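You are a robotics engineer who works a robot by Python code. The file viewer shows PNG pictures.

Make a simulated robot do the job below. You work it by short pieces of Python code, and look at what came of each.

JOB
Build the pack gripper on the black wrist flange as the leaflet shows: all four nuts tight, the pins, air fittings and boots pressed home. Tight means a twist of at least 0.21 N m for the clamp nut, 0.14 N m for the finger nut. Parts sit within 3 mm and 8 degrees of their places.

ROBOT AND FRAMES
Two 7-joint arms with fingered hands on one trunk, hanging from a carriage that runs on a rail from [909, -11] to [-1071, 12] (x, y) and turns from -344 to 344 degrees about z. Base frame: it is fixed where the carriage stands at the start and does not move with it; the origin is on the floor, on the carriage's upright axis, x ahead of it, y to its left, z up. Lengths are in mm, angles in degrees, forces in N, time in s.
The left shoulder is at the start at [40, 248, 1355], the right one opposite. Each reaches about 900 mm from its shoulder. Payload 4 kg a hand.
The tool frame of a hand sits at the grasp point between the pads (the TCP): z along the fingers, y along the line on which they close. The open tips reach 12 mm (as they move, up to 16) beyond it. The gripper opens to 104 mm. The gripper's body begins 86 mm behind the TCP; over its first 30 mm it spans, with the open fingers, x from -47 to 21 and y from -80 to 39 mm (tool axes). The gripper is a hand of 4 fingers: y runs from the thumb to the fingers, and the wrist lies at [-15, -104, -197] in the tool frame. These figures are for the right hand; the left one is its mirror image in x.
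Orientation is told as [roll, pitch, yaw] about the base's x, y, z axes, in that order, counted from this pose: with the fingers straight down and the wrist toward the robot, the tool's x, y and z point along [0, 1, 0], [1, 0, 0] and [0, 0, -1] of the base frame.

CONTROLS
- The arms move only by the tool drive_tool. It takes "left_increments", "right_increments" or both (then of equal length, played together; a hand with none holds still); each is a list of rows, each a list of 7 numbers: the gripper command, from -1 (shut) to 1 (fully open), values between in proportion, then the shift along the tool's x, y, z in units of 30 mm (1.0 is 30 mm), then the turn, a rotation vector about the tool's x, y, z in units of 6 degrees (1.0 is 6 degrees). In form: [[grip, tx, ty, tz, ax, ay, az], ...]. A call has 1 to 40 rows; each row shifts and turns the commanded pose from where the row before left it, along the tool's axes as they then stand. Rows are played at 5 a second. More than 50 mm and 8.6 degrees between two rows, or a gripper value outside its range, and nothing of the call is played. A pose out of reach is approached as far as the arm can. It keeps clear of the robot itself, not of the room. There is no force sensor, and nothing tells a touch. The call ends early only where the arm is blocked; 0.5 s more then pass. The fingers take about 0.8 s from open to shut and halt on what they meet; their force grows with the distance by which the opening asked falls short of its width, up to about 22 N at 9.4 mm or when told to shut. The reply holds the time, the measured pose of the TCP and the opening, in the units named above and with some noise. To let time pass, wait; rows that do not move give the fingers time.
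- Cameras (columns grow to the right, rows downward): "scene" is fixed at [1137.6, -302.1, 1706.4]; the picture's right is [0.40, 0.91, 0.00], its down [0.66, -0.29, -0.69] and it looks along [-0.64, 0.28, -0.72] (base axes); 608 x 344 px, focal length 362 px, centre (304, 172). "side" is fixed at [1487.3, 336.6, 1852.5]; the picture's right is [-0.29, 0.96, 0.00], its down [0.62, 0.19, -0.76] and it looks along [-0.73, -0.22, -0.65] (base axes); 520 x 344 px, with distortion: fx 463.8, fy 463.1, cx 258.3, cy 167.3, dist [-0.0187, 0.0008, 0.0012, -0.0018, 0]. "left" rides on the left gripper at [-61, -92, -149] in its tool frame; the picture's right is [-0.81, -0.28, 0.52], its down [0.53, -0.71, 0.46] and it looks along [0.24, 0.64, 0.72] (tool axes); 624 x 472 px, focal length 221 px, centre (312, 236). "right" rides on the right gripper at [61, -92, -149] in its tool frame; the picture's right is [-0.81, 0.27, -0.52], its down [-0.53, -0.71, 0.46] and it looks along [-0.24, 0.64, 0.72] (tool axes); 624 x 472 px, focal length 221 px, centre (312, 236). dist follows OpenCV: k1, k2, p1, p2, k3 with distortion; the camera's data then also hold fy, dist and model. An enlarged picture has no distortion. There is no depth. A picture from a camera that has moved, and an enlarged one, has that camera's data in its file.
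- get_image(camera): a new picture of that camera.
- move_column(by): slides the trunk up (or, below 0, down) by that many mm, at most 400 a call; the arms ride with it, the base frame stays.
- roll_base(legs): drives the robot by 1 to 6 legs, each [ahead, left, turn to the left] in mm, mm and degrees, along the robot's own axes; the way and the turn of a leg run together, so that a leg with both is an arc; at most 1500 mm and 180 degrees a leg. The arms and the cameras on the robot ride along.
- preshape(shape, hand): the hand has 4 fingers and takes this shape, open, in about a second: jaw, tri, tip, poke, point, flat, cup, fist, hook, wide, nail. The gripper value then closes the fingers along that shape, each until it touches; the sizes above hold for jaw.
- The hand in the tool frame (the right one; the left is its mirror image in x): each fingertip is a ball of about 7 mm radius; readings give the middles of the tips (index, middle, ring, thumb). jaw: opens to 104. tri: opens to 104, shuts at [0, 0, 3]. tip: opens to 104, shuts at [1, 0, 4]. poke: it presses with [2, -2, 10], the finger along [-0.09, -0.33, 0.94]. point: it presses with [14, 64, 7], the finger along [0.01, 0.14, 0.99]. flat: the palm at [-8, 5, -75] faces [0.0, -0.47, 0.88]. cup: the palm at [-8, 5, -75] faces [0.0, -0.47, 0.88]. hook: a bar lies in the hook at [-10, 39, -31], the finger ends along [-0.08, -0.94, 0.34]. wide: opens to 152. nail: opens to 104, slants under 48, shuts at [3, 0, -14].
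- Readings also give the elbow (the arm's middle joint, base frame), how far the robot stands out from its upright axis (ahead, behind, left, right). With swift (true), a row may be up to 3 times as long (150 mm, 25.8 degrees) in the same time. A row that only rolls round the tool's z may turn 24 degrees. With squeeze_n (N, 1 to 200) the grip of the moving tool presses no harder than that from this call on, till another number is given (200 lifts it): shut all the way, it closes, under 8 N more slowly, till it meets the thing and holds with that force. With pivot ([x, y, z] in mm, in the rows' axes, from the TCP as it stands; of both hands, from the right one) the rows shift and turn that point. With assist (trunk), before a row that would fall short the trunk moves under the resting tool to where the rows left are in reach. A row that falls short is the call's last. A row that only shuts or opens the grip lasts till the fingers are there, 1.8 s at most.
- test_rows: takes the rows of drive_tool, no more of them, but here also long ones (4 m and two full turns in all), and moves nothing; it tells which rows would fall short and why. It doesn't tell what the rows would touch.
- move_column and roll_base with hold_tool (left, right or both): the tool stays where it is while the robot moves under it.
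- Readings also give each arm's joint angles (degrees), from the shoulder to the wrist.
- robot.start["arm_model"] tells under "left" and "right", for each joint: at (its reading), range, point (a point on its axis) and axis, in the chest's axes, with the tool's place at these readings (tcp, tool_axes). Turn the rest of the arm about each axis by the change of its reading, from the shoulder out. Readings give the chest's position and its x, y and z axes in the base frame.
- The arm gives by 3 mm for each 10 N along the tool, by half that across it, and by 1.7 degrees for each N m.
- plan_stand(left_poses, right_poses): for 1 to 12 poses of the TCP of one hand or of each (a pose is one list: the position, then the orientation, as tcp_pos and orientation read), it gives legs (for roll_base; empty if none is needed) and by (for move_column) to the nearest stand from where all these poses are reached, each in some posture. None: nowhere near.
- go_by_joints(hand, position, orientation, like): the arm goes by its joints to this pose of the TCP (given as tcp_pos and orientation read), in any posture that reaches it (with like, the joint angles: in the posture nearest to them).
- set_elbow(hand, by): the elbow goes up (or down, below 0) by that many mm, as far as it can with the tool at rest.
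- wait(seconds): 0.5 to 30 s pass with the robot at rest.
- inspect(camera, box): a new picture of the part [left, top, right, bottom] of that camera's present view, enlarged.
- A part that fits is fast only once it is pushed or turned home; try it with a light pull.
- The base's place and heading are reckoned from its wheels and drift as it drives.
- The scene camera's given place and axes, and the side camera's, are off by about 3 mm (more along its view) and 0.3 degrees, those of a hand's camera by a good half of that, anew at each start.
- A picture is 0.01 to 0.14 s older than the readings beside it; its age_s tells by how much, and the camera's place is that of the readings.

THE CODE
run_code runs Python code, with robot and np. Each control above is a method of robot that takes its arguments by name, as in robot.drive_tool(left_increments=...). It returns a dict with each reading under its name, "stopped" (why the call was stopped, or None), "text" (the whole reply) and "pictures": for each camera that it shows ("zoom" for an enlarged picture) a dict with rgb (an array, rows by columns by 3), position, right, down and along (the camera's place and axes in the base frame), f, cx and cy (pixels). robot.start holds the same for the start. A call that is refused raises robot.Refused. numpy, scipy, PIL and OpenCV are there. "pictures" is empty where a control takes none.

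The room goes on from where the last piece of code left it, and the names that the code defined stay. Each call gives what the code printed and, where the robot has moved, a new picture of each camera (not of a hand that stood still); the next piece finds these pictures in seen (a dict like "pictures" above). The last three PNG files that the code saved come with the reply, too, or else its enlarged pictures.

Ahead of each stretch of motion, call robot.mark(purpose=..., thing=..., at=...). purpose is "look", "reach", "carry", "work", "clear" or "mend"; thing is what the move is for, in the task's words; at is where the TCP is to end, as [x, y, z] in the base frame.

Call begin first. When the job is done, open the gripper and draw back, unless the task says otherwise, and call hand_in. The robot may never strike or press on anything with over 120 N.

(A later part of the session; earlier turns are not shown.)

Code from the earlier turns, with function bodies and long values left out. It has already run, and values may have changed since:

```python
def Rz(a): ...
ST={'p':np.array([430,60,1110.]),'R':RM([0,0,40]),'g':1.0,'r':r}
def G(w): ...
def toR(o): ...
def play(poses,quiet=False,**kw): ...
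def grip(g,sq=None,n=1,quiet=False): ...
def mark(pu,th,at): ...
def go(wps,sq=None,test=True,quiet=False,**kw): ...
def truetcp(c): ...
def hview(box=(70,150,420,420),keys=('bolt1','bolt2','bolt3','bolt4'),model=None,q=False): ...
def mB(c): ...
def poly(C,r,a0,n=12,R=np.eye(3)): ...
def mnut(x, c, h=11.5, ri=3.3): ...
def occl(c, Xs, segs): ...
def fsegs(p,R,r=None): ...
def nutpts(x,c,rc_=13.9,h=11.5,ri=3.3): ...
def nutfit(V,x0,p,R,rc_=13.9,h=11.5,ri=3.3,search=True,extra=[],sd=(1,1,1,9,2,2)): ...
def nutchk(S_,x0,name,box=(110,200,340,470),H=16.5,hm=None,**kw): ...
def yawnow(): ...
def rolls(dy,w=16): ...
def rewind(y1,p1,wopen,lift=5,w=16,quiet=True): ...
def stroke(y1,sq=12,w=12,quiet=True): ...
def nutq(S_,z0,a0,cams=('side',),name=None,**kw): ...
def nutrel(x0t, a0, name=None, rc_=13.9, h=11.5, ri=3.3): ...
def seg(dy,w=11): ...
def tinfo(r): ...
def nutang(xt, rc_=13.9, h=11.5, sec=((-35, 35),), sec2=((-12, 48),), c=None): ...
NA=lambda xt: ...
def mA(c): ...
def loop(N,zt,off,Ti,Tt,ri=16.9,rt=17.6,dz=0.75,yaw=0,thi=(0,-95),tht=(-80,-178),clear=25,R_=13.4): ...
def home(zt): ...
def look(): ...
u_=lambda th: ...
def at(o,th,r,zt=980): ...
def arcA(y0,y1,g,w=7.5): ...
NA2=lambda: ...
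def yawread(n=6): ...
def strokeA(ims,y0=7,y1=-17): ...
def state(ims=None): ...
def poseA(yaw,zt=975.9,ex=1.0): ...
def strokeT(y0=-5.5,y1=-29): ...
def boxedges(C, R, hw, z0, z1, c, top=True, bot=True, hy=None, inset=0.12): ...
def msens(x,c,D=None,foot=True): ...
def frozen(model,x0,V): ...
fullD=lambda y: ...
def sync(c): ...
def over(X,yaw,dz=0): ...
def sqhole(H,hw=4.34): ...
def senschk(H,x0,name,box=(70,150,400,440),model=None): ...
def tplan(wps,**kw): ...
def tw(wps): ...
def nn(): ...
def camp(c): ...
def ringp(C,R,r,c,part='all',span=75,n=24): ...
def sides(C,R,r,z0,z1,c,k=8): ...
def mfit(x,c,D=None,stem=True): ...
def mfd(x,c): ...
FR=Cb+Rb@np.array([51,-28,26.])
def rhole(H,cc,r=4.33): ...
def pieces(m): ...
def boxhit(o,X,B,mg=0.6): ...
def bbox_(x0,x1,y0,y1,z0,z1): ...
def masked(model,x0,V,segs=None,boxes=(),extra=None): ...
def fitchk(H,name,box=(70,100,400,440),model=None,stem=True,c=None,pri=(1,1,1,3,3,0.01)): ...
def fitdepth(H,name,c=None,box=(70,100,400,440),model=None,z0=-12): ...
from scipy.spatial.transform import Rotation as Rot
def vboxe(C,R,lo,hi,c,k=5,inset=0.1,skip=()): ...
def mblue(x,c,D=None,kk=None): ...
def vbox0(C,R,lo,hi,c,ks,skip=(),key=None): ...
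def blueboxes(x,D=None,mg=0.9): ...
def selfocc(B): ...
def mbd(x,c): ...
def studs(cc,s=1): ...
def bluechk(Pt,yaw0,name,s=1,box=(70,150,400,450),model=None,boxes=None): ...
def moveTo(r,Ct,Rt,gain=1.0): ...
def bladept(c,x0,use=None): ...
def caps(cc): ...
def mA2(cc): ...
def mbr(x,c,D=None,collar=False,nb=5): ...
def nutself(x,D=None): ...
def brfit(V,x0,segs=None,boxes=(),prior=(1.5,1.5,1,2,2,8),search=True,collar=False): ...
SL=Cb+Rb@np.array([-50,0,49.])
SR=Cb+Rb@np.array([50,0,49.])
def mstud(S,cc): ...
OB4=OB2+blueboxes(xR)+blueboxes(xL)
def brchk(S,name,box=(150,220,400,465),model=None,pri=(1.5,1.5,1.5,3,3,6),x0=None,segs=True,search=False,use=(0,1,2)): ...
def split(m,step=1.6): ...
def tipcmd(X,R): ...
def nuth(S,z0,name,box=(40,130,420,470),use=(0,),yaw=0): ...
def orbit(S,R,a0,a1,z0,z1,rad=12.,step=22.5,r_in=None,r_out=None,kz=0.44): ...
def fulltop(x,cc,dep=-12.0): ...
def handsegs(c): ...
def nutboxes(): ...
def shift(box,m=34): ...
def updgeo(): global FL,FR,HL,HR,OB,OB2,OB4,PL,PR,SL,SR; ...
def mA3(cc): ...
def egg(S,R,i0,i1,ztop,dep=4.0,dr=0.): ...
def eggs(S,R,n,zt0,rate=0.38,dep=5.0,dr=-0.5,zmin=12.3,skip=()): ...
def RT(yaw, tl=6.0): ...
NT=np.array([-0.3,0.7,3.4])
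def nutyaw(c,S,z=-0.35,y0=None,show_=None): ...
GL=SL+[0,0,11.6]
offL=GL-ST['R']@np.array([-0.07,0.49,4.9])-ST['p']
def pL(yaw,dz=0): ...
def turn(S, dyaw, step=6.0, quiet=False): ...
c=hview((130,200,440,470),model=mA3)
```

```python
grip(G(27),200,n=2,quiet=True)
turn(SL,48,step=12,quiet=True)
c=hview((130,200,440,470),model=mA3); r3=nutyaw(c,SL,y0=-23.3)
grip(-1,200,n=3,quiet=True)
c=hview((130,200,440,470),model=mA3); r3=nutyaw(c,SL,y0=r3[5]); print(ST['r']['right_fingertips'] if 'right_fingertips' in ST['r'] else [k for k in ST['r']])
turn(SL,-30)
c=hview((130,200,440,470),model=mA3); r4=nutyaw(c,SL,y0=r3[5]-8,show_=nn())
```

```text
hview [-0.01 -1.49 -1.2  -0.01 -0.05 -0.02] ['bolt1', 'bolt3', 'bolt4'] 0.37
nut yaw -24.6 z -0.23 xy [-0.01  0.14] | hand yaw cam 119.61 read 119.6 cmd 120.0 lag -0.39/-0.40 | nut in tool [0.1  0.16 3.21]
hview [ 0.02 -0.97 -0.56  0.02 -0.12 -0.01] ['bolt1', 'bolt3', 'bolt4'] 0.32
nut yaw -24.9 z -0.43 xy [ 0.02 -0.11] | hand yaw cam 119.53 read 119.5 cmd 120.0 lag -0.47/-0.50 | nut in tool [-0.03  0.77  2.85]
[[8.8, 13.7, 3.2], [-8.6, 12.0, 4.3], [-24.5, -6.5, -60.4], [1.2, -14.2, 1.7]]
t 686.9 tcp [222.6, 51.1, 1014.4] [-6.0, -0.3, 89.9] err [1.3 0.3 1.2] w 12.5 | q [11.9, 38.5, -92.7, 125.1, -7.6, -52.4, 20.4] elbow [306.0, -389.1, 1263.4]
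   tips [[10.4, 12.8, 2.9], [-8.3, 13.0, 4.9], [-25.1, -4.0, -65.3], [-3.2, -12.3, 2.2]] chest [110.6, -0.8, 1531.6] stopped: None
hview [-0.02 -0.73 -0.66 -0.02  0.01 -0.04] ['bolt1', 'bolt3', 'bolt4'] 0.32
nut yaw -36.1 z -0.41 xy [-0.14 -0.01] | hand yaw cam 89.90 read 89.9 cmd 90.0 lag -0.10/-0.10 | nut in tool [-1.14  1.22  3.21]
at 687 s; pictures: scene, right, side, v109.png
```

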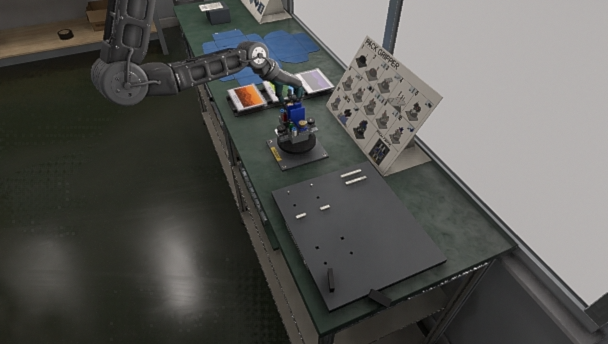

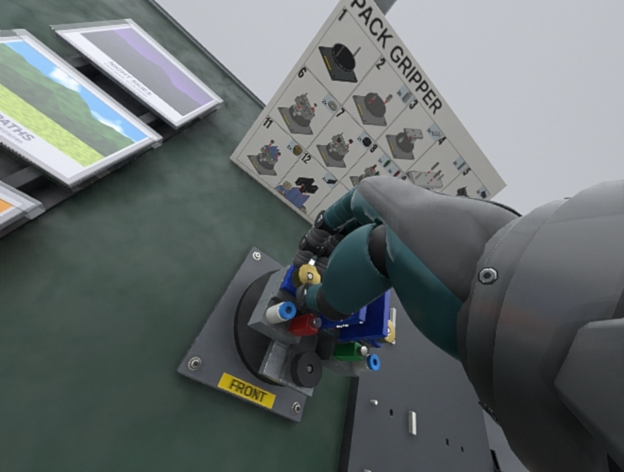

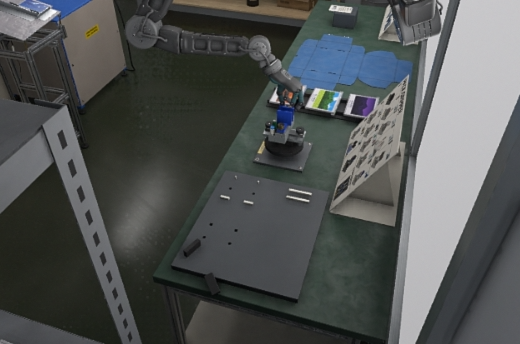

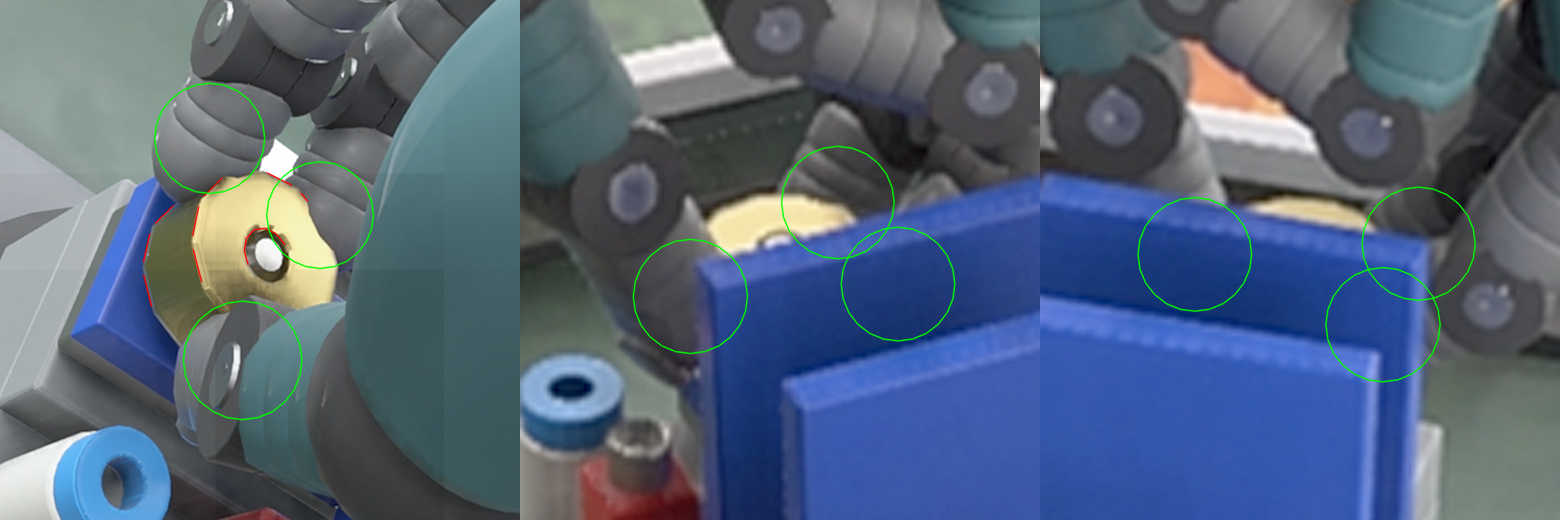

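```python
turn(SL,-18)
c=hview((130,200,440,470),model=mA3); r5=nutyaw(c,SL,y0=r4[5]-11,show_=nn())
```

```text
t 687.9 tcp [225.9, 49.6, 1013.6] [-6.4, 0.0, 71.5] err [ 4.7 -1.5  0.4] w 11.6 | q [0.9, 35.7, -87.0, 124.2, -23.2, -60.2, 35.3] elbow [255.8, -389.7, 1252.2]
   tips [[9.0, 13.9, 3.8], [-9.3, 8.3, 1.0], [-25.1, -4.0, -65.3], [-1.8, -14.4, 1.9]] chest [111.2, -1.1, 1531.7] stopped: None
hview [-0.2   0.23 -0.33  0.16 -0.01  0.06] ['bolt1', 'bolt3', 'bolt4'] 0.33
nut yaw -44.1 z -0.30 xy [-0.04 -0.05] | hand yaw cam 71.64 read 71.5 cmd 72.0 lag -0.36/-0.50 | nut in tool [2.83 0.65 2.76]
at 688 s; pictures: scene, right, side, v110.png
```

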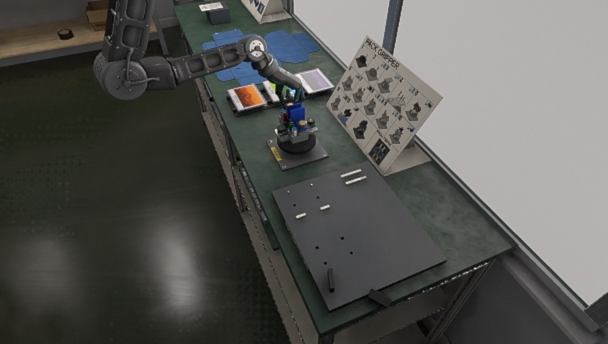

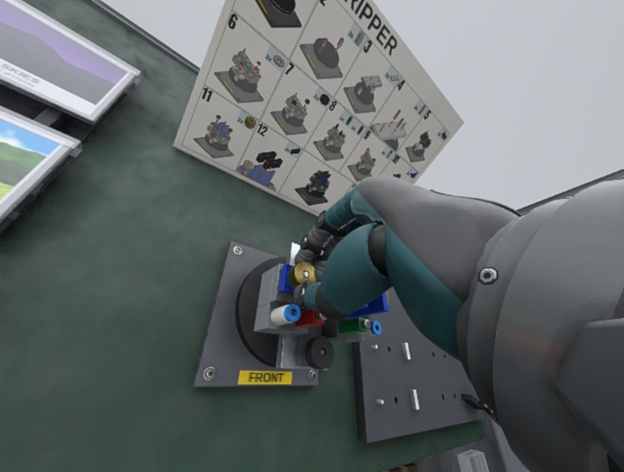

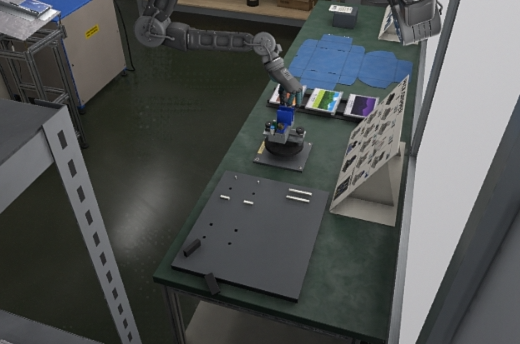

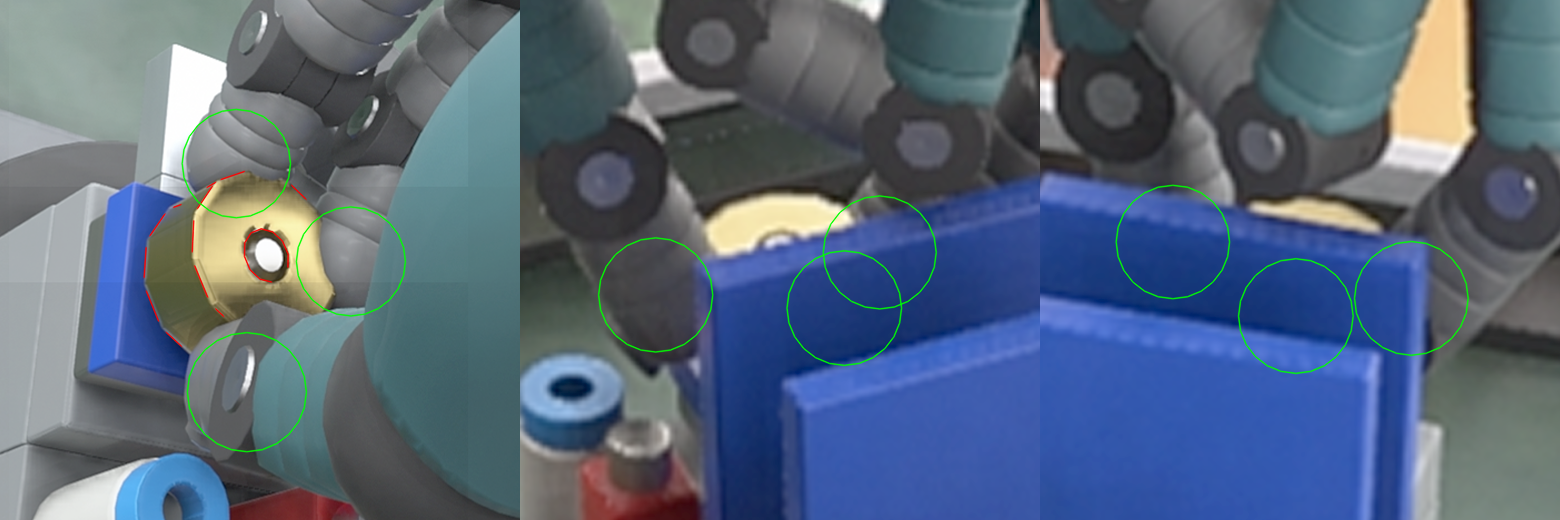

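```python
grip(G(28),200,n=2,quiet=True)
turn(SL,42,step=12,quiet=True)
c=hview((130,200,440,470),model=mA3); r6=nutyaw(c,SL,y0=r5[5])
grip(-1,200,n=3)
c=hview((130,200,440,470),model=mA3); r6=nutyaw(c,SL,y0=r6[5])
turn(SL,-30)
c=hview((130,200,440,470),model=mA3); r7=nutyaw(c,SL,y0=r6[5]-4,show_=nn())
```

```text
hview [-0.54 -1.12 -0.33 -0.   -0.02 -0.  ] ['bolt1', 'bolt3', 'bolt4'] 0.33
nut yaw -42.8 z -0.22 xy [-0.12  0.1 ] | hand yaw cam 113.71 read 113.7 cmd 114.0 lag -0.29/-0.30 | nut in tool [-0.2   0.61  2.69]
t 692.6 tcp [223.8, 52.0, 1012.9] [-6.3, 0.0, 113.6] err [ 2.1  1.4 -0.3] w 14.3 | q [27.7, 38.0, -101.2, 123.8, 16.1, -45.2, -2.9] elbow [369.2, -376.6, 1285.2]
   tips [[8.9, 12.1, 3.9], [-9.1, 13.3, 2.6], [-25.3, -6.3, -62.9], [0.1, -15.2, 2.6]] chest [110.8, -0.7, 1531.6] stopped: None
hview [-0.53 -1.16 -0.25  0.02 -0.05  0.01] ['bolt1', 'bolt3', 'bolt4'] 0.35
nut yaw -42.8 z -0.39 xy [ 0.05 -0.21] | hand yaw cam 113.59 read 113.6 cmd 114.0 lag -0.41/-0.40 | nut in tool [-0.38  0.34  2.75]
t 694.0 tcp [222.4, 52.6, 1013.0] [-6.2, 0.1, 83.7] err [ 1.1  1.7 -0.2] w 11.4 | q [7.2, 37.5, -90.2, 124.8, -13.4, -55.2, 24.9] elbow [286.1, -388.7, 1260.2]
   tips [[9.1, 10.1, 3.4], [-8.8, 12.7, 3.9], [-25.4, -4.3, -65.8], [-5.4, -13.5, 2.0]] chest [110.4, -0.7, 1531.9] stopped: None
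hview [-0.9  -0.29  0.24  0.04 -0.01  0.03] ['bolt1', 'bolt3', 'bolt4'] 0.24
nut yaw -44.1 z -0.39 xy [ 0.01 -0.01] | hand yaw cam 83.83 read 83.7 cmd 84.0 lag -0.17/-0.30 | nut in tool [-2.17  0.16  3.01]
at 694 s; pictures: scene, right, side, v111.png
```

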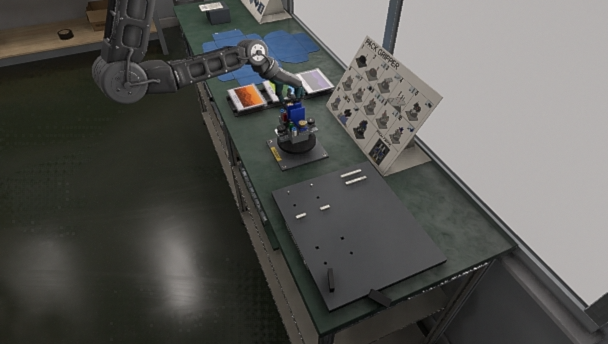

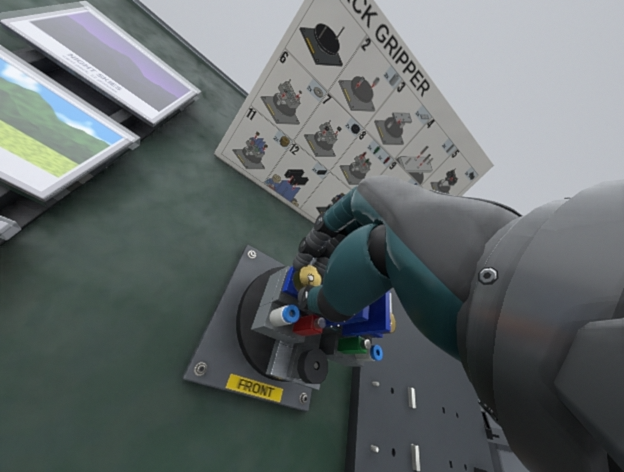

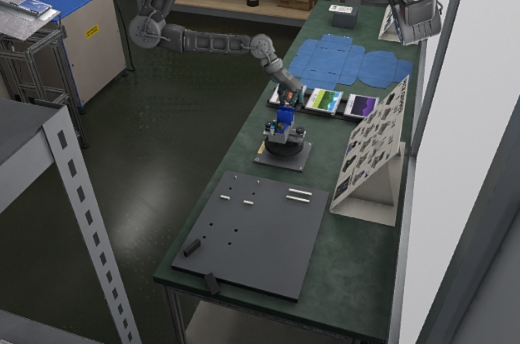

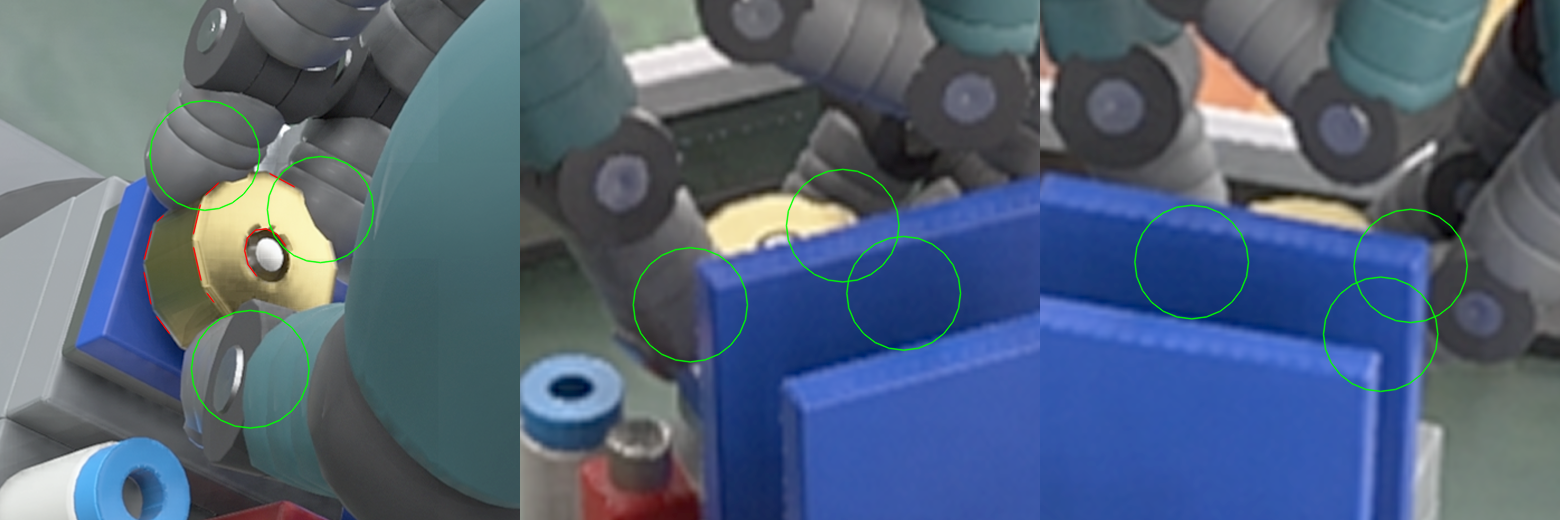

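```python
def twist(n=3):
    out=[]
    for i in range(n):
        c=hview((130,200,440,470),model=mA3,q=True); pt,Rt=truetcp(c)
        out.append(np.r_[pt-ST['p'],np.degrees(Rot.from_matrix(Rt@ST['R'].T).as_rotvec())])
    out=np.array(out); print('dev',out.mean(0).round(2),'sd',out.std(0).round(2)); return out.mean(0),c
a0,c=twist()
turn(SL,-9,step=4.5)
a1,c=twist(); r8=nutyaw(c,SL,y0=r7[5]-2,show_=nn())
```

```text
dev [ 0.05  0.81 -0.07 -0.04 -0.19 -0.17] sd [0. 0. 0. 0. 0. 0.]
t 694.9 tcp [221.9, 52.2, 1013.2] [-6.3, -0.1, 74.9] err [0.7 1.2 0. ] w 11.4 | q [1.8, 36.1, -87.6, 124.3, -21.1, -58.7, 32.3] elbow [259.7, -389.8, 1253.1]
   tips [[9.1, 10.1, 3.4], [-8.8, 12.7, 3.9], [-25.4, -4.3, -65.8], [-5.4, -13.5, 2.0]] chest [110.5, -0.7, 1531.9] stopped: None
dev [-0.42  0.23 -0.01  0.14 -0.26  0.09] sd [0.   0.   0.01 0.   0.   0.  ]
nut yaw -49.5 z -0.42 xy [-0.06 -0.05] | hand yaw cam 75.09 read 74.9 cmd 75.0 lag 0.09/-0.10 | nut in tool [-2.53  1.11  3.11]
at 695 s; pictures: scene, right, side, v112.png
```

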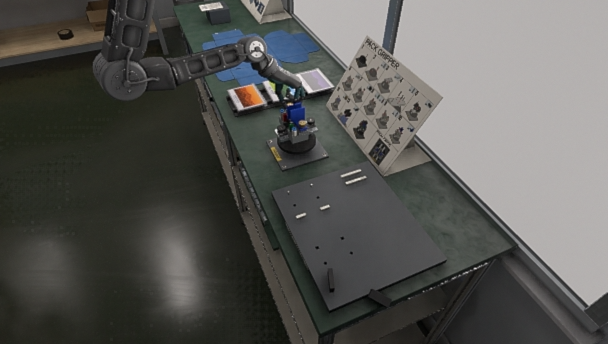

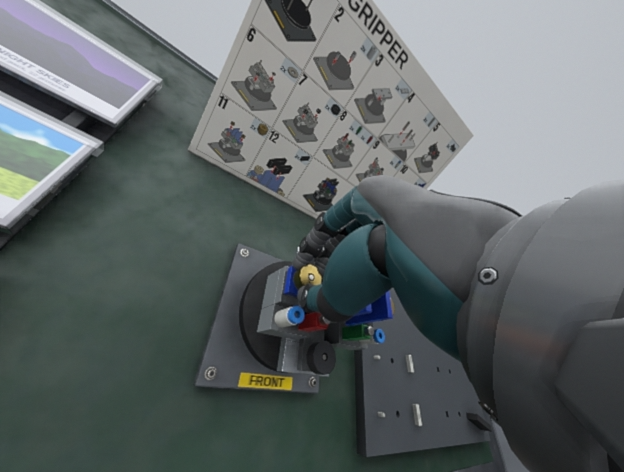

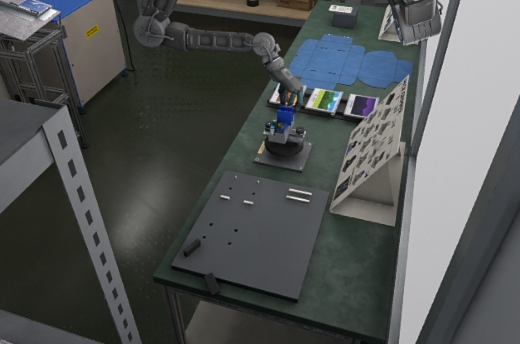

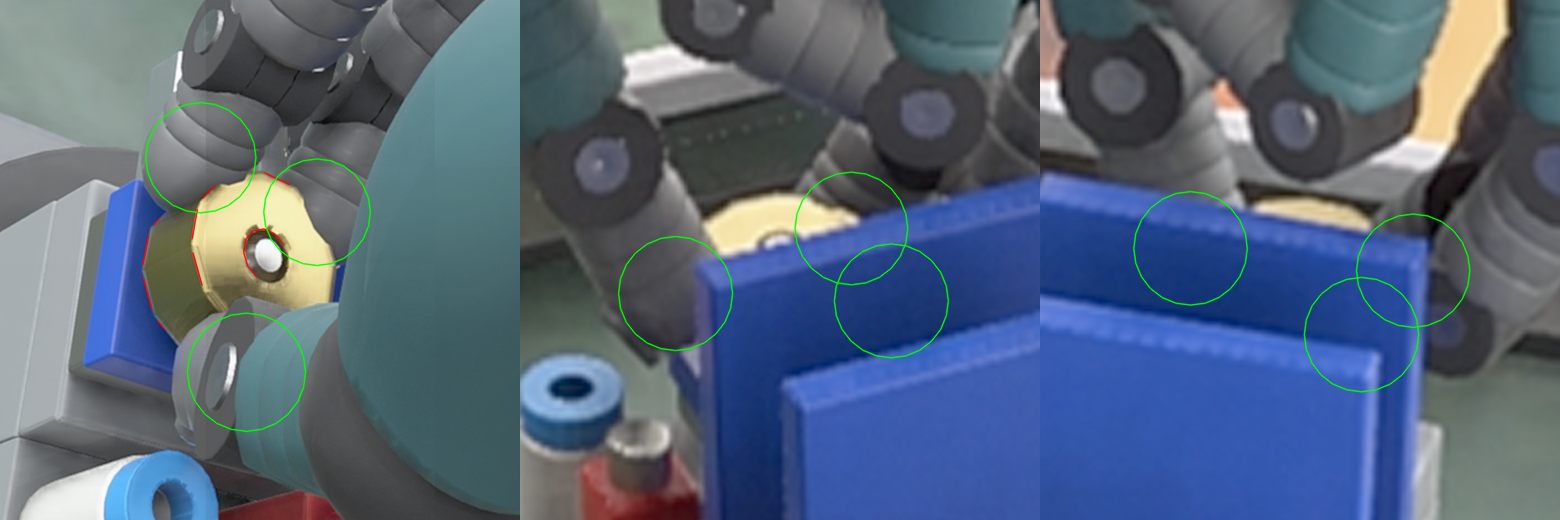

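```python
turn(SL,-3.5,quiet=True)
a1,c=twist(1); r8=nutyaw(c,SL,y0=r8[5]-2)
mark('clear','left finger nut',ST['p'])
grip(G(28),200,n=2)
a2,c=twist(1); r9=nutyaw(c,SL,y0=r8[5],show_=nn())
print('spring-back',(a1-a2).round(2),'Nm',(a1-a2)[5]/1.7)
```

```text
dev [ 0.31  0.34  0.02  0.21 -0.32  0.3 ] sd [0. 0. 0. 0. 0. 0.]
nut yaw -51.5 z -0.42 xy [-0.06 -0.05] | hand yaw cam 71.80 read 71.7 cmd 71.5 lag 0.30/0.20 | nut in tool [-1.85  0.9   3.07]
t 696.8 tcp [222.6, 52.4, 1013.1] [-6.2, -0.2, 71.0] err [ 1.5  1.3 -0.1] w 28.3 | q [-0.2, 35.3, -86.6, 123.9, -24.1, -60.2, 35.4] elbow [249.2, -386.8, 1247.4]
   tips [[8.9, 21.7, 4.1], [-7.1, 20.5, 4.8], [-24.8, -7.1, -56.5], [-0.3, -21.8, 2.8]] chest [110.8, -0.8, 1532.0] stopped: None
dev [ 0.27  0.46 -0.23  0.18 -0.33 -0.23] sd [0. 0. 0. 0. 0. 0.]
nut yaw -50.7 z -0.35 xy [-0.05 -0.01] | hand yaw cam 71.27 read 71.0 cmd 71.5 lag -0.23/-0.50 | nut in tool [-1.94  0.82  2.83]
spring-back [ 0.03 -0.12  0.25  0.02  0.01  0.53] Nm 0.3101701469348825
at 697 s; pictures: scene, right, side, v113.png
```

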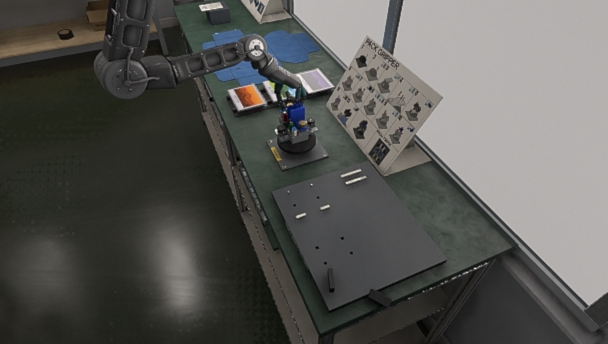

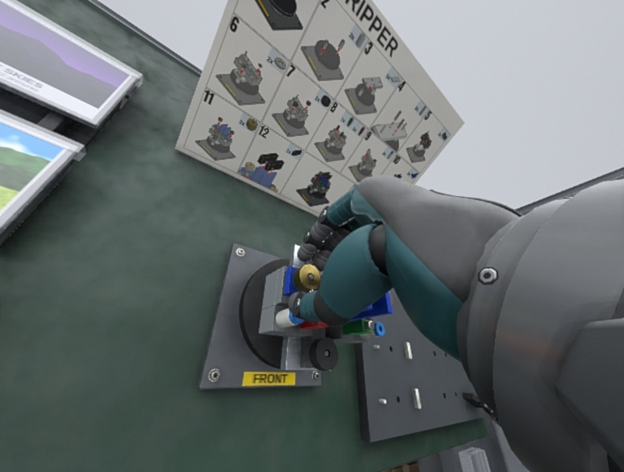

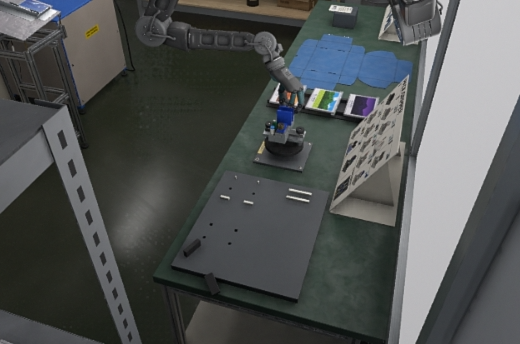

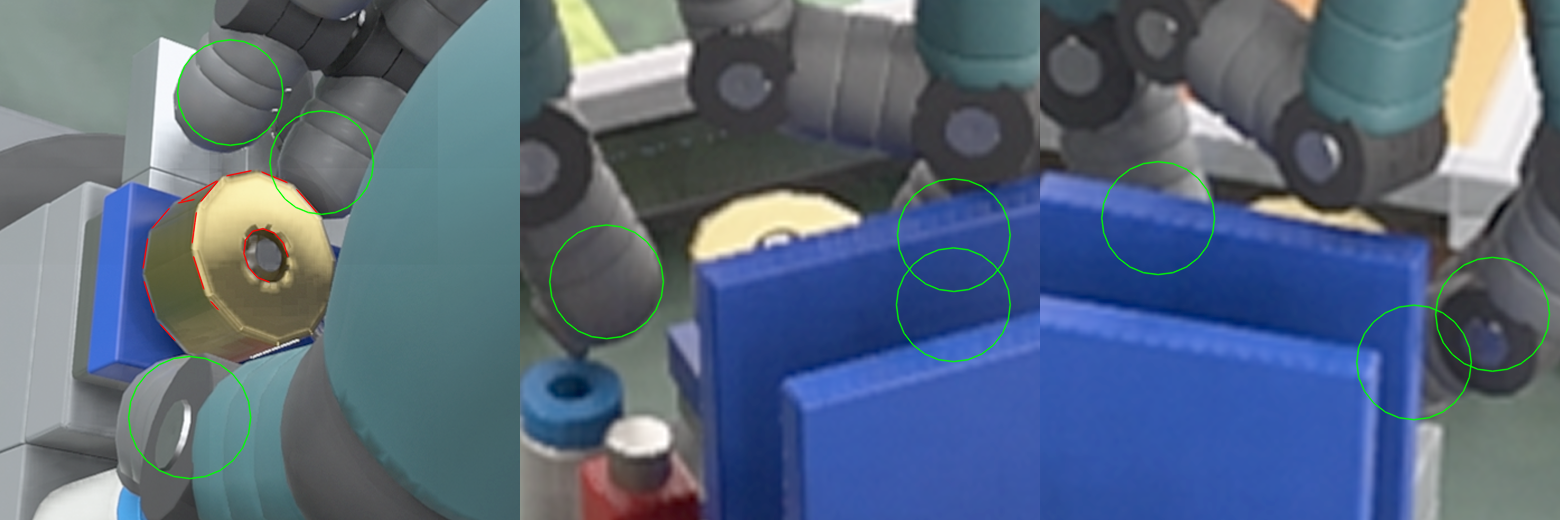

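```python
GR=SR+[0,0,11.6]; offR=np.array([1.5,0.3,0.0])
def pR(yaw,dz=0): return GR-toR(yaw)@NT-offR+[0,0,dz]
mark('reach','right finger nut',pR(112))
p=ST['p']
go([(p+[0,0,62],None,G(28)),(pR(112,62),toR(112),G(27)),(pR(112,16),toR(112),G(27))],sq=200,blend=18,v=32,w=8.4)
c=hview((130,200,440,470),model=mA3); rr0=nutyaw(c,SR,z=-0.24,y0=15,show_=nn()); pt,Rt=truetcp(c); print('off',pt-ST['p'])
```

```text
t 699.2 tcp [325.5, 48.6, 1030.1] [-0.2, 0.0, 111.8] err [ 3.2 -1.1  0.4] w 29.2 | q [34.7, 41.9, -90.3, 119.5, 47.4, -44.2, -20.6] elbow [403.5, -382.6, 1315.9]
   tips [[8.9, 21.7, 4.1], [-7.1, 20.5, 4.8], [-25.1, -7.1, -55.1], [-0.3, -21.8, 2.8]] chest [110.8, -0.8, 1531.7] stopped: None
hview [-1.25  0.92 -5.52 -0.02 -0.51  0.58] ['bolt1', 'bolt4'] 0.37
nut yaw 16.2 z -0.25 xy [-0.06 -1.44] | hand yaw cam 112.36 read 111.8 cmd 112.0 lag 0.36/-0.20 | nut in tool [-0.56  0.59 14.94]
off [ 1.05  0.28 -4.47]
at 699 s; pictures: scene, right, side, v114.png
```

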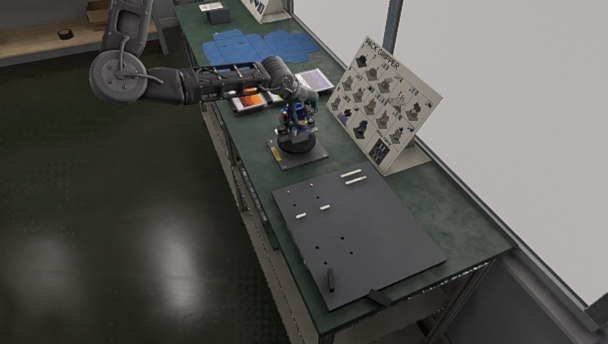

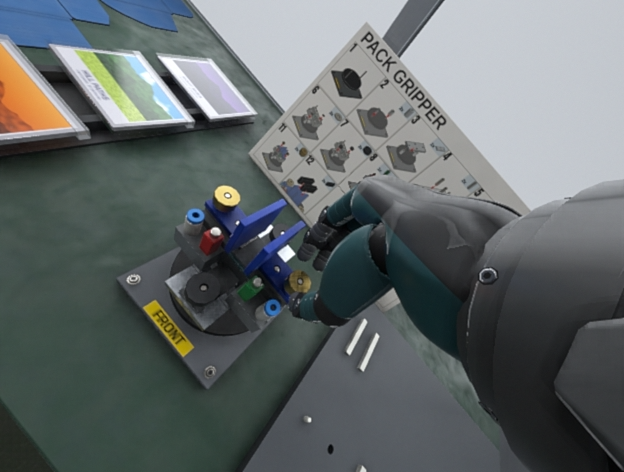

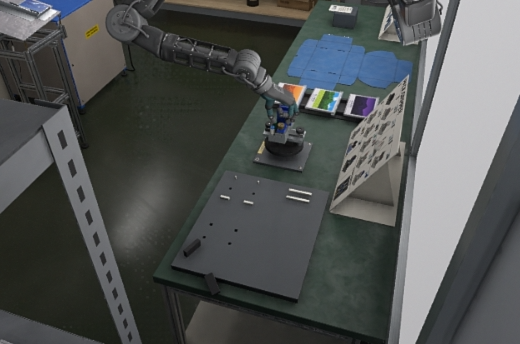

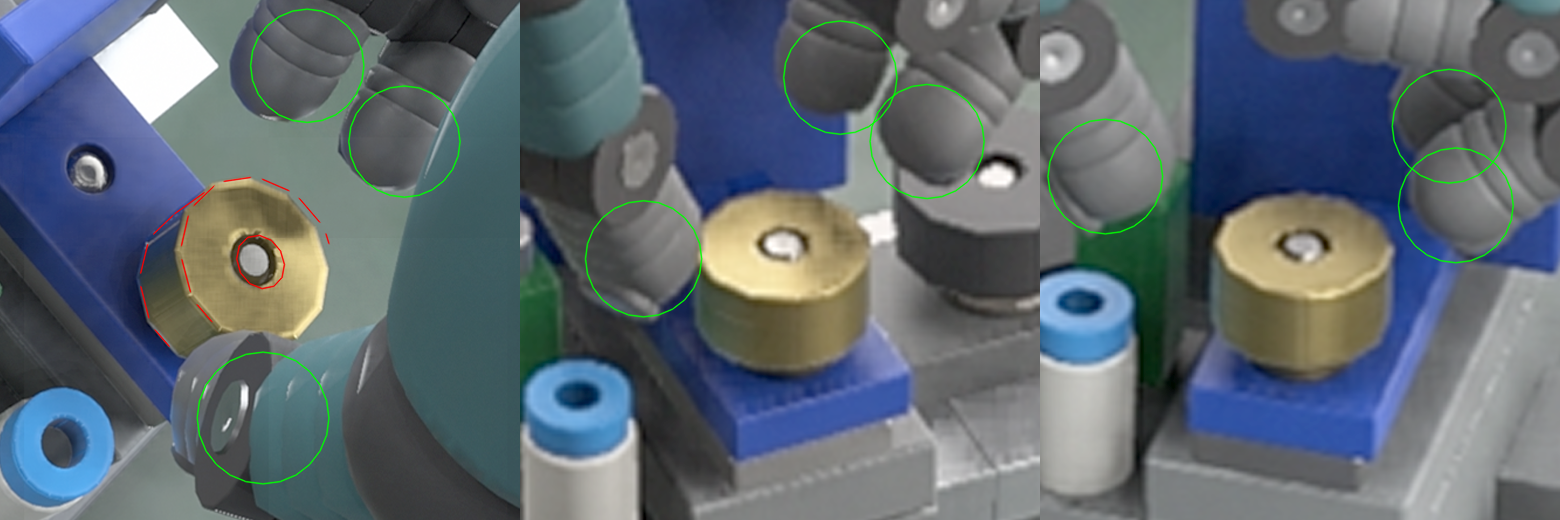

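```python
c=hview((100,170,350,400),model=mA3); rr0=nutyaw(c,SR,z=-0.24,y0=15,show_=nn()); pt,Rt=truetcp(c); print('off',pt-ST['p'])
```

```text
hview [-1.09 -0.9   0.19 -0.03  0.   -0.02] ['bolt1', 'bolt3', 'bolt4'] 0.35
nut yaw 15.4 z -0.12 xy [-0.05 -0.14] | hand yaw cam 111.76 read 111.8 cmd 112.0 lag -0.24/-0.20 | nut in tool [-1.19  2.3  20.65]
off [ 1.21 -1.53  1.25]
at 699 s; pictures: v115.png
```

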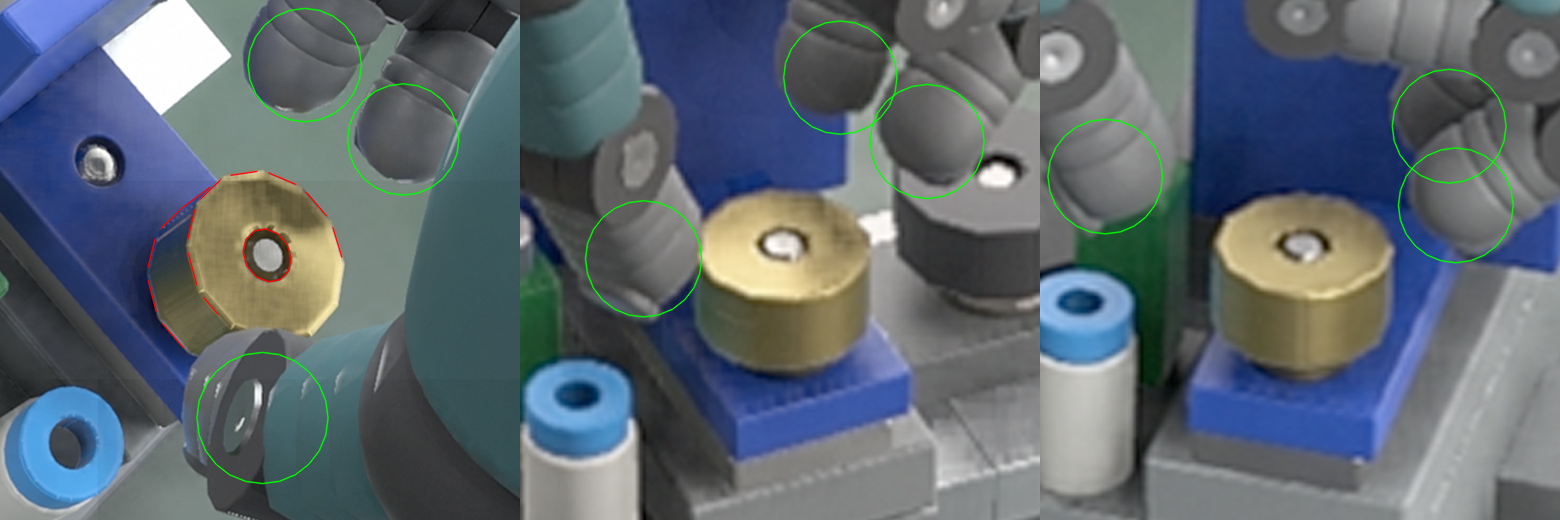

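```python
offR=np.array([1.1,-1.2,1.0]); offL=offR   # pivot offset used by turn()
BX=(100,170,370,420)
mark('reach','right finger nut',pR(112))
go([(pR(112),toR(112),G(27))],sq=200,v=12,quiet=True)
mark('work','right finger nut',pR(46))
grip(-1,200,n=3)
c=hview(BX,model=mA3); rr1=nutyaw(c,SR,z=-0.24,y0=15.4)
turn(SR,-36)
c=hview(BX,model=mA3); rr2=nutyaw(c,SR,z=-0.24,y0=rr1[5]-30,show_=nn())
```

```text
t 701.8 tcp [324.7, 50.8, 1012.8] [-0.2, 0.0, 111.8] err [ 2.  -0.4  0.1] w 14.8 | q [33.8, 40.6, -90.9, 116.2, 47.3, -42.3, -22.0] elbow [399.4, -380.1, 1311.3]
   tips [[8.0, 14.4, 4.7], [-8.0, 12.4, 3.3], [-24.6, -7.8, -60.4], [0.1, -14.8, 1.6]] chest [110.8, -0.7, 1531.7] stopped: None
hview [-0.83 -0.92 -0.32 -0.02  0.   -0.02] ['bolt1', 'bolt3'] 0.38
nut yaw 14.2 z -0.20 xy [-0.09  0.01] | hand yaw cam 111.72 read 111.8 cmd 112.0 lag -0.28/-0.20 | nut in tool [0.34 0.35 2.14]
t 703.4 tcp [324.8, 50.3, 1013.2] [0.0, -0.1, 75.7] err [ 2.6 -1.1  0.5] w 13.4 | q [9.6, 40.5, -75.2, 122.1, 7.2, -49.4, 19.7] elbow [307.5, -401.9, 1268.2]
   tips [[8.7, 13.0, 3.9], [-8.9, 11.3, 4.4], [-25.1, -3.4, -65.2], [-1.3, -15.5, 1.2]] chest [110.8, -0.8, 1531.7] stopped: None
hview [-0.74 -0.23 -0.44  0.08 -0.09  0.01] ['bolt1', 'bolt3', 'bolt4'] 0.35
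nut yaw -19.1 z -0.60 xy [-0.03 -0.02] | hand yaw cam 75.71 read 75.7 cmd 76.0 lag -0.29/-0.30 | nut in tool [0.5  0.21 2.43]
at 703 s; pictures: scene, right, side, v116.png
```

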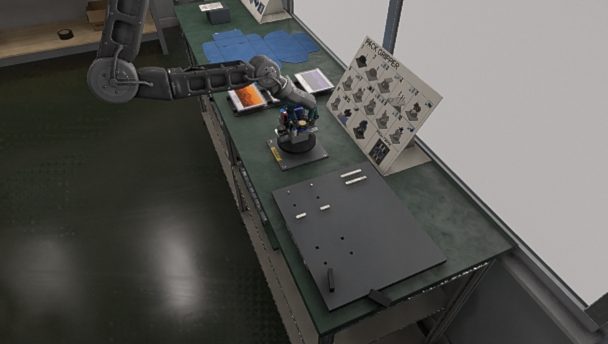

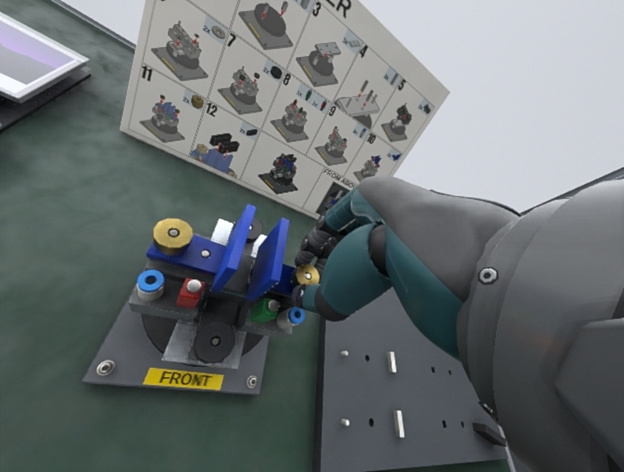

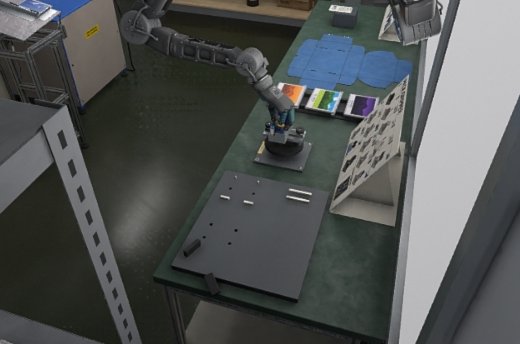

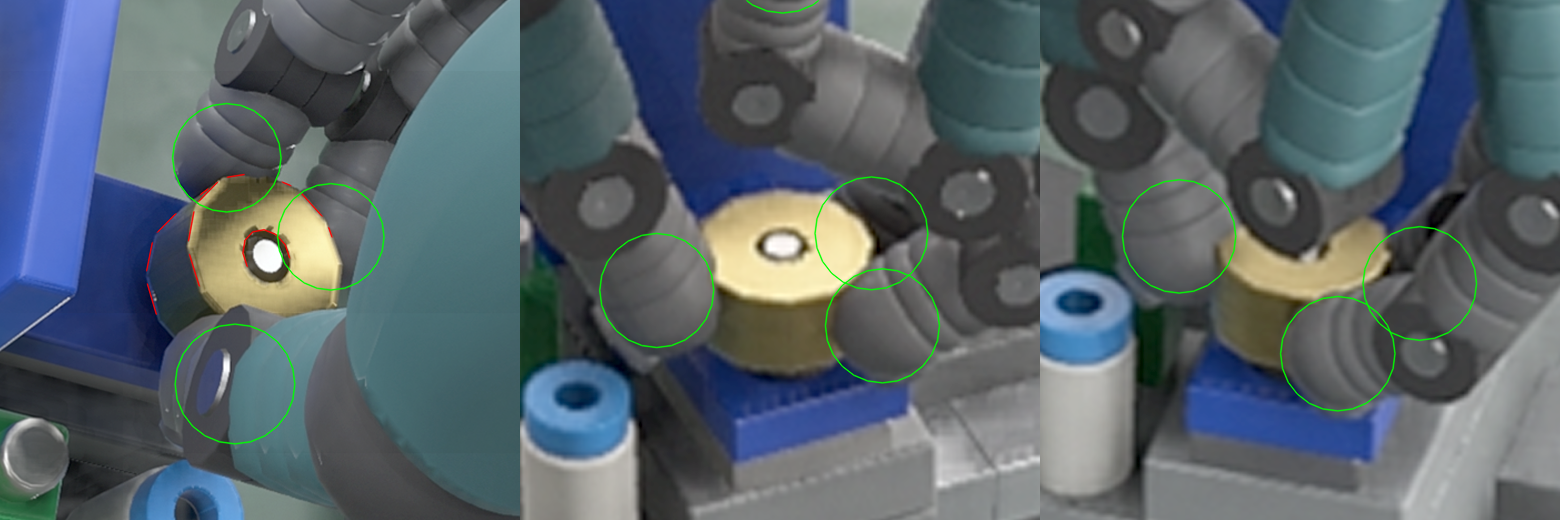

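```python
turn(SR,-27)
c=hview(BX,model=mA3); rr3=nutyaw(c,SR,z=-0.4,y0=rr2[5]-20,show_=nn())
Rt=truetcp(c)[1];pt=truetcp(c)[0]
print('thumb open at',pt+Rt@np.array([0,-21.5,2.8]),'sensor/fitting',FR,[b for b in OB4][:0])
```

```text
t 704.8 tcp [324.6, 50.3, 1013.6] [-0.1, -0.1, 48.6] err [ 2.6 -1.4  0.9] w 12.3 | q [-4.9, 33.8, -67.9, 122.6, -17.2, -60.6, 43.8] elbow [236.2, -389.1, 1244.0]
   tips [[8.7, 13.0, 3.9], [-8.9, 11.3, 4.4], [-25.1, -3.4, -65.2], [-2.2, -15.1, 1.9]] chest [111.0, -0.9, 1531.0] stopped: None
hview [-0.95 -1.06 -0.65  0.2  -0.03  0.06] ['bolt1', 'bolt2', 'bolt4'] 0.3
nut yaw -41.0 z -0.32 xy [ 0.15 -0.08] | hand yaw cam 48.68 read 48.6 cmd 49.0 lag -0.32/-0.40 | nut in tool [0.33 0.36 2.74]
thumb open at [ 309.61   34.18 1010.19] sensor/fitting [324.58  22.8  975.74] []
at 705 s; pictures: scene, right, side, v117.png
```

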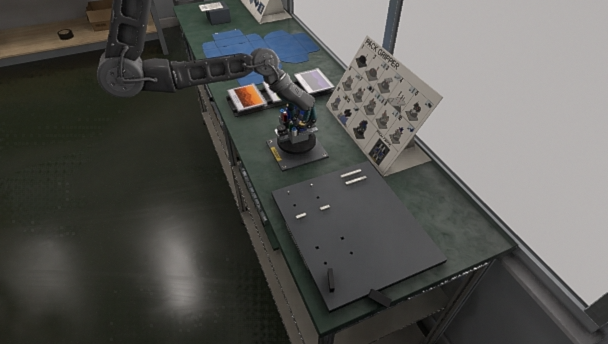

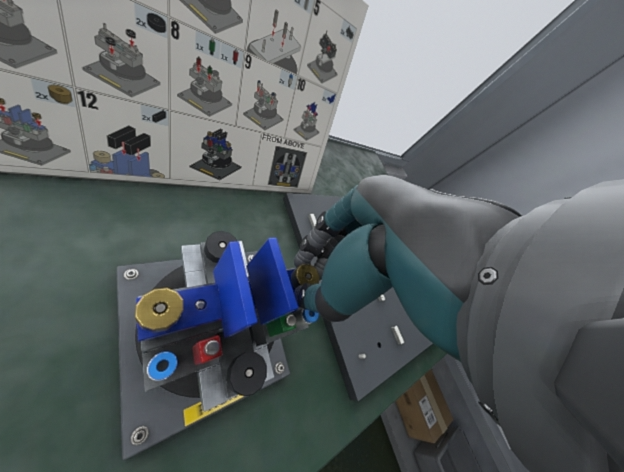

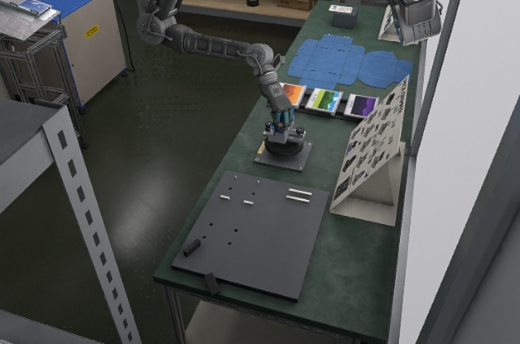

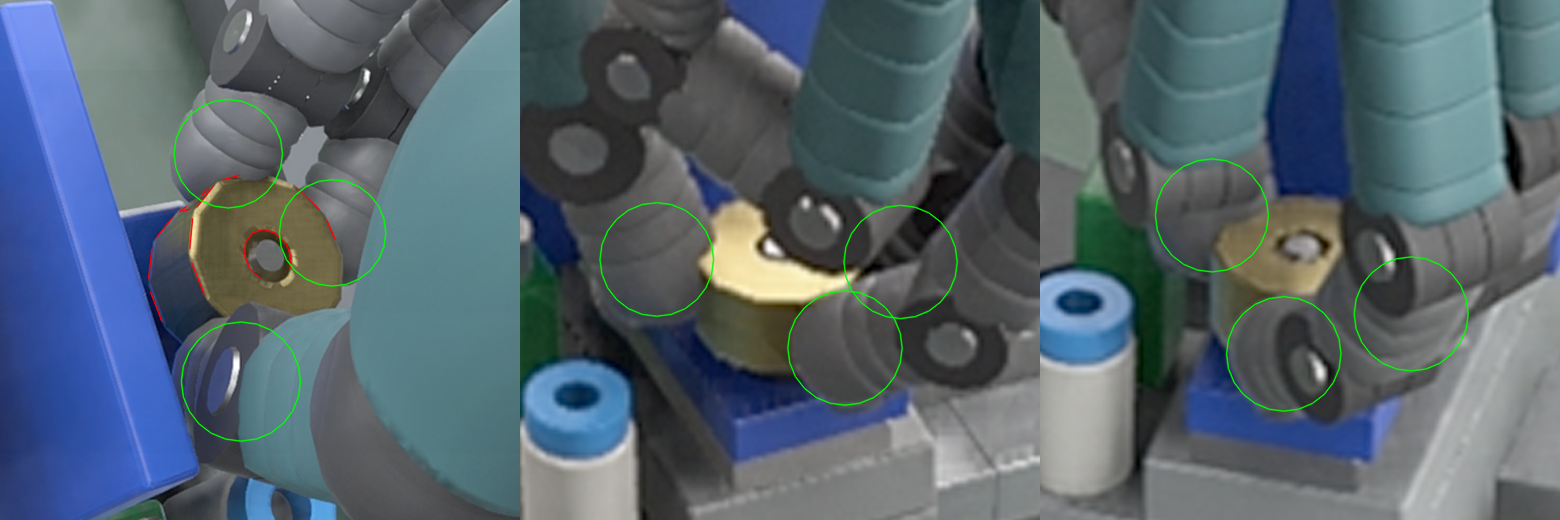

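```python
play([(ST['p']+[0,0,1.5],ST['R'],G(26)),(ST['p']+[0,0,2],ST['R'],G(26))],quiet=True)
go([(pR(80,2),toR(80),G(27)),(pR(112),toR(112),G(27))],w=8.4,ease=False,quiet=True)
grip(-1,200,n=3)
c=hview(BX,model=mA3); rr4=nutyaw(c,SR,z=-0.4,y0=rr3[5])
turn(SR,-36)
c=hview(BX,model=mA3); rr5=nutyaw(c,SR,z=-0.4,y0=rr4[5]-21,show_=nn())
```

```text
t 709.3 tcp [325.8, 51.1, 1014.1] [-0.5, 0.2, 111.4] err [ 3.1 -0.1  1.4] w 10.7 | q [33.8, 40.7, -91.1, 116.5, 46.4, -42.2, -21.1] elbow [400.1, -379.9, 1310.6]
   tips [[10.7, 13.5, 3.8], [-10.3, 10.9, 4.0], [-25.1, -6.9, -60.3], [0.0, -13.3, 3.4]] chest [109.5, -0.6, 1531.9] stopped: None
hview [-1.25 -1.47 -0.54  0.04 -0.18 -0.01] ['bolt1', 'bolt3'] 0.34
nut yaw -41.1 z -0.51 xy [-0.01 -0.03] | hand yaw cam 111.39 read 111.4 cmd 112.0 lag -0.61/-0.60 | nut in tool [0.01 0.62 3.02]
t 711.0 tcp [324.5, 50.8, 1013.9] [-0.1, -0.3, 75.8] err [ 2.3 -0.6  1.2] w 8.6 | q [9.6, 40.7, -75.5, 122.2, 6.7, -49.0, 19.9] elbow [306.5, -400.4, 1271.2]
   tips [[11.6, 10.9, 4.0], [-9.1, 11.8, 4.2], [-25.3, -4.9, -65.8], [-3.2, -13.5, 2.0]] chest [109.3, -0.4, 1531.9] stopped: None
hview [-0.74 -0.34 -0.71  0.06 -0.18 -0.06] ['bolt1', 'bolt3', 'bolt4'] 0.31
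nut yaw -61.8 z -0.86 xy [-0.   -0.01] | hand yaw cam 75.79 read 75.8 cmd 76.0 lag -0.21/-0.20 | nut in tool [-0.77  0.5   2.43]
at 711 s; pictures: scene, right, side, v118.png
```

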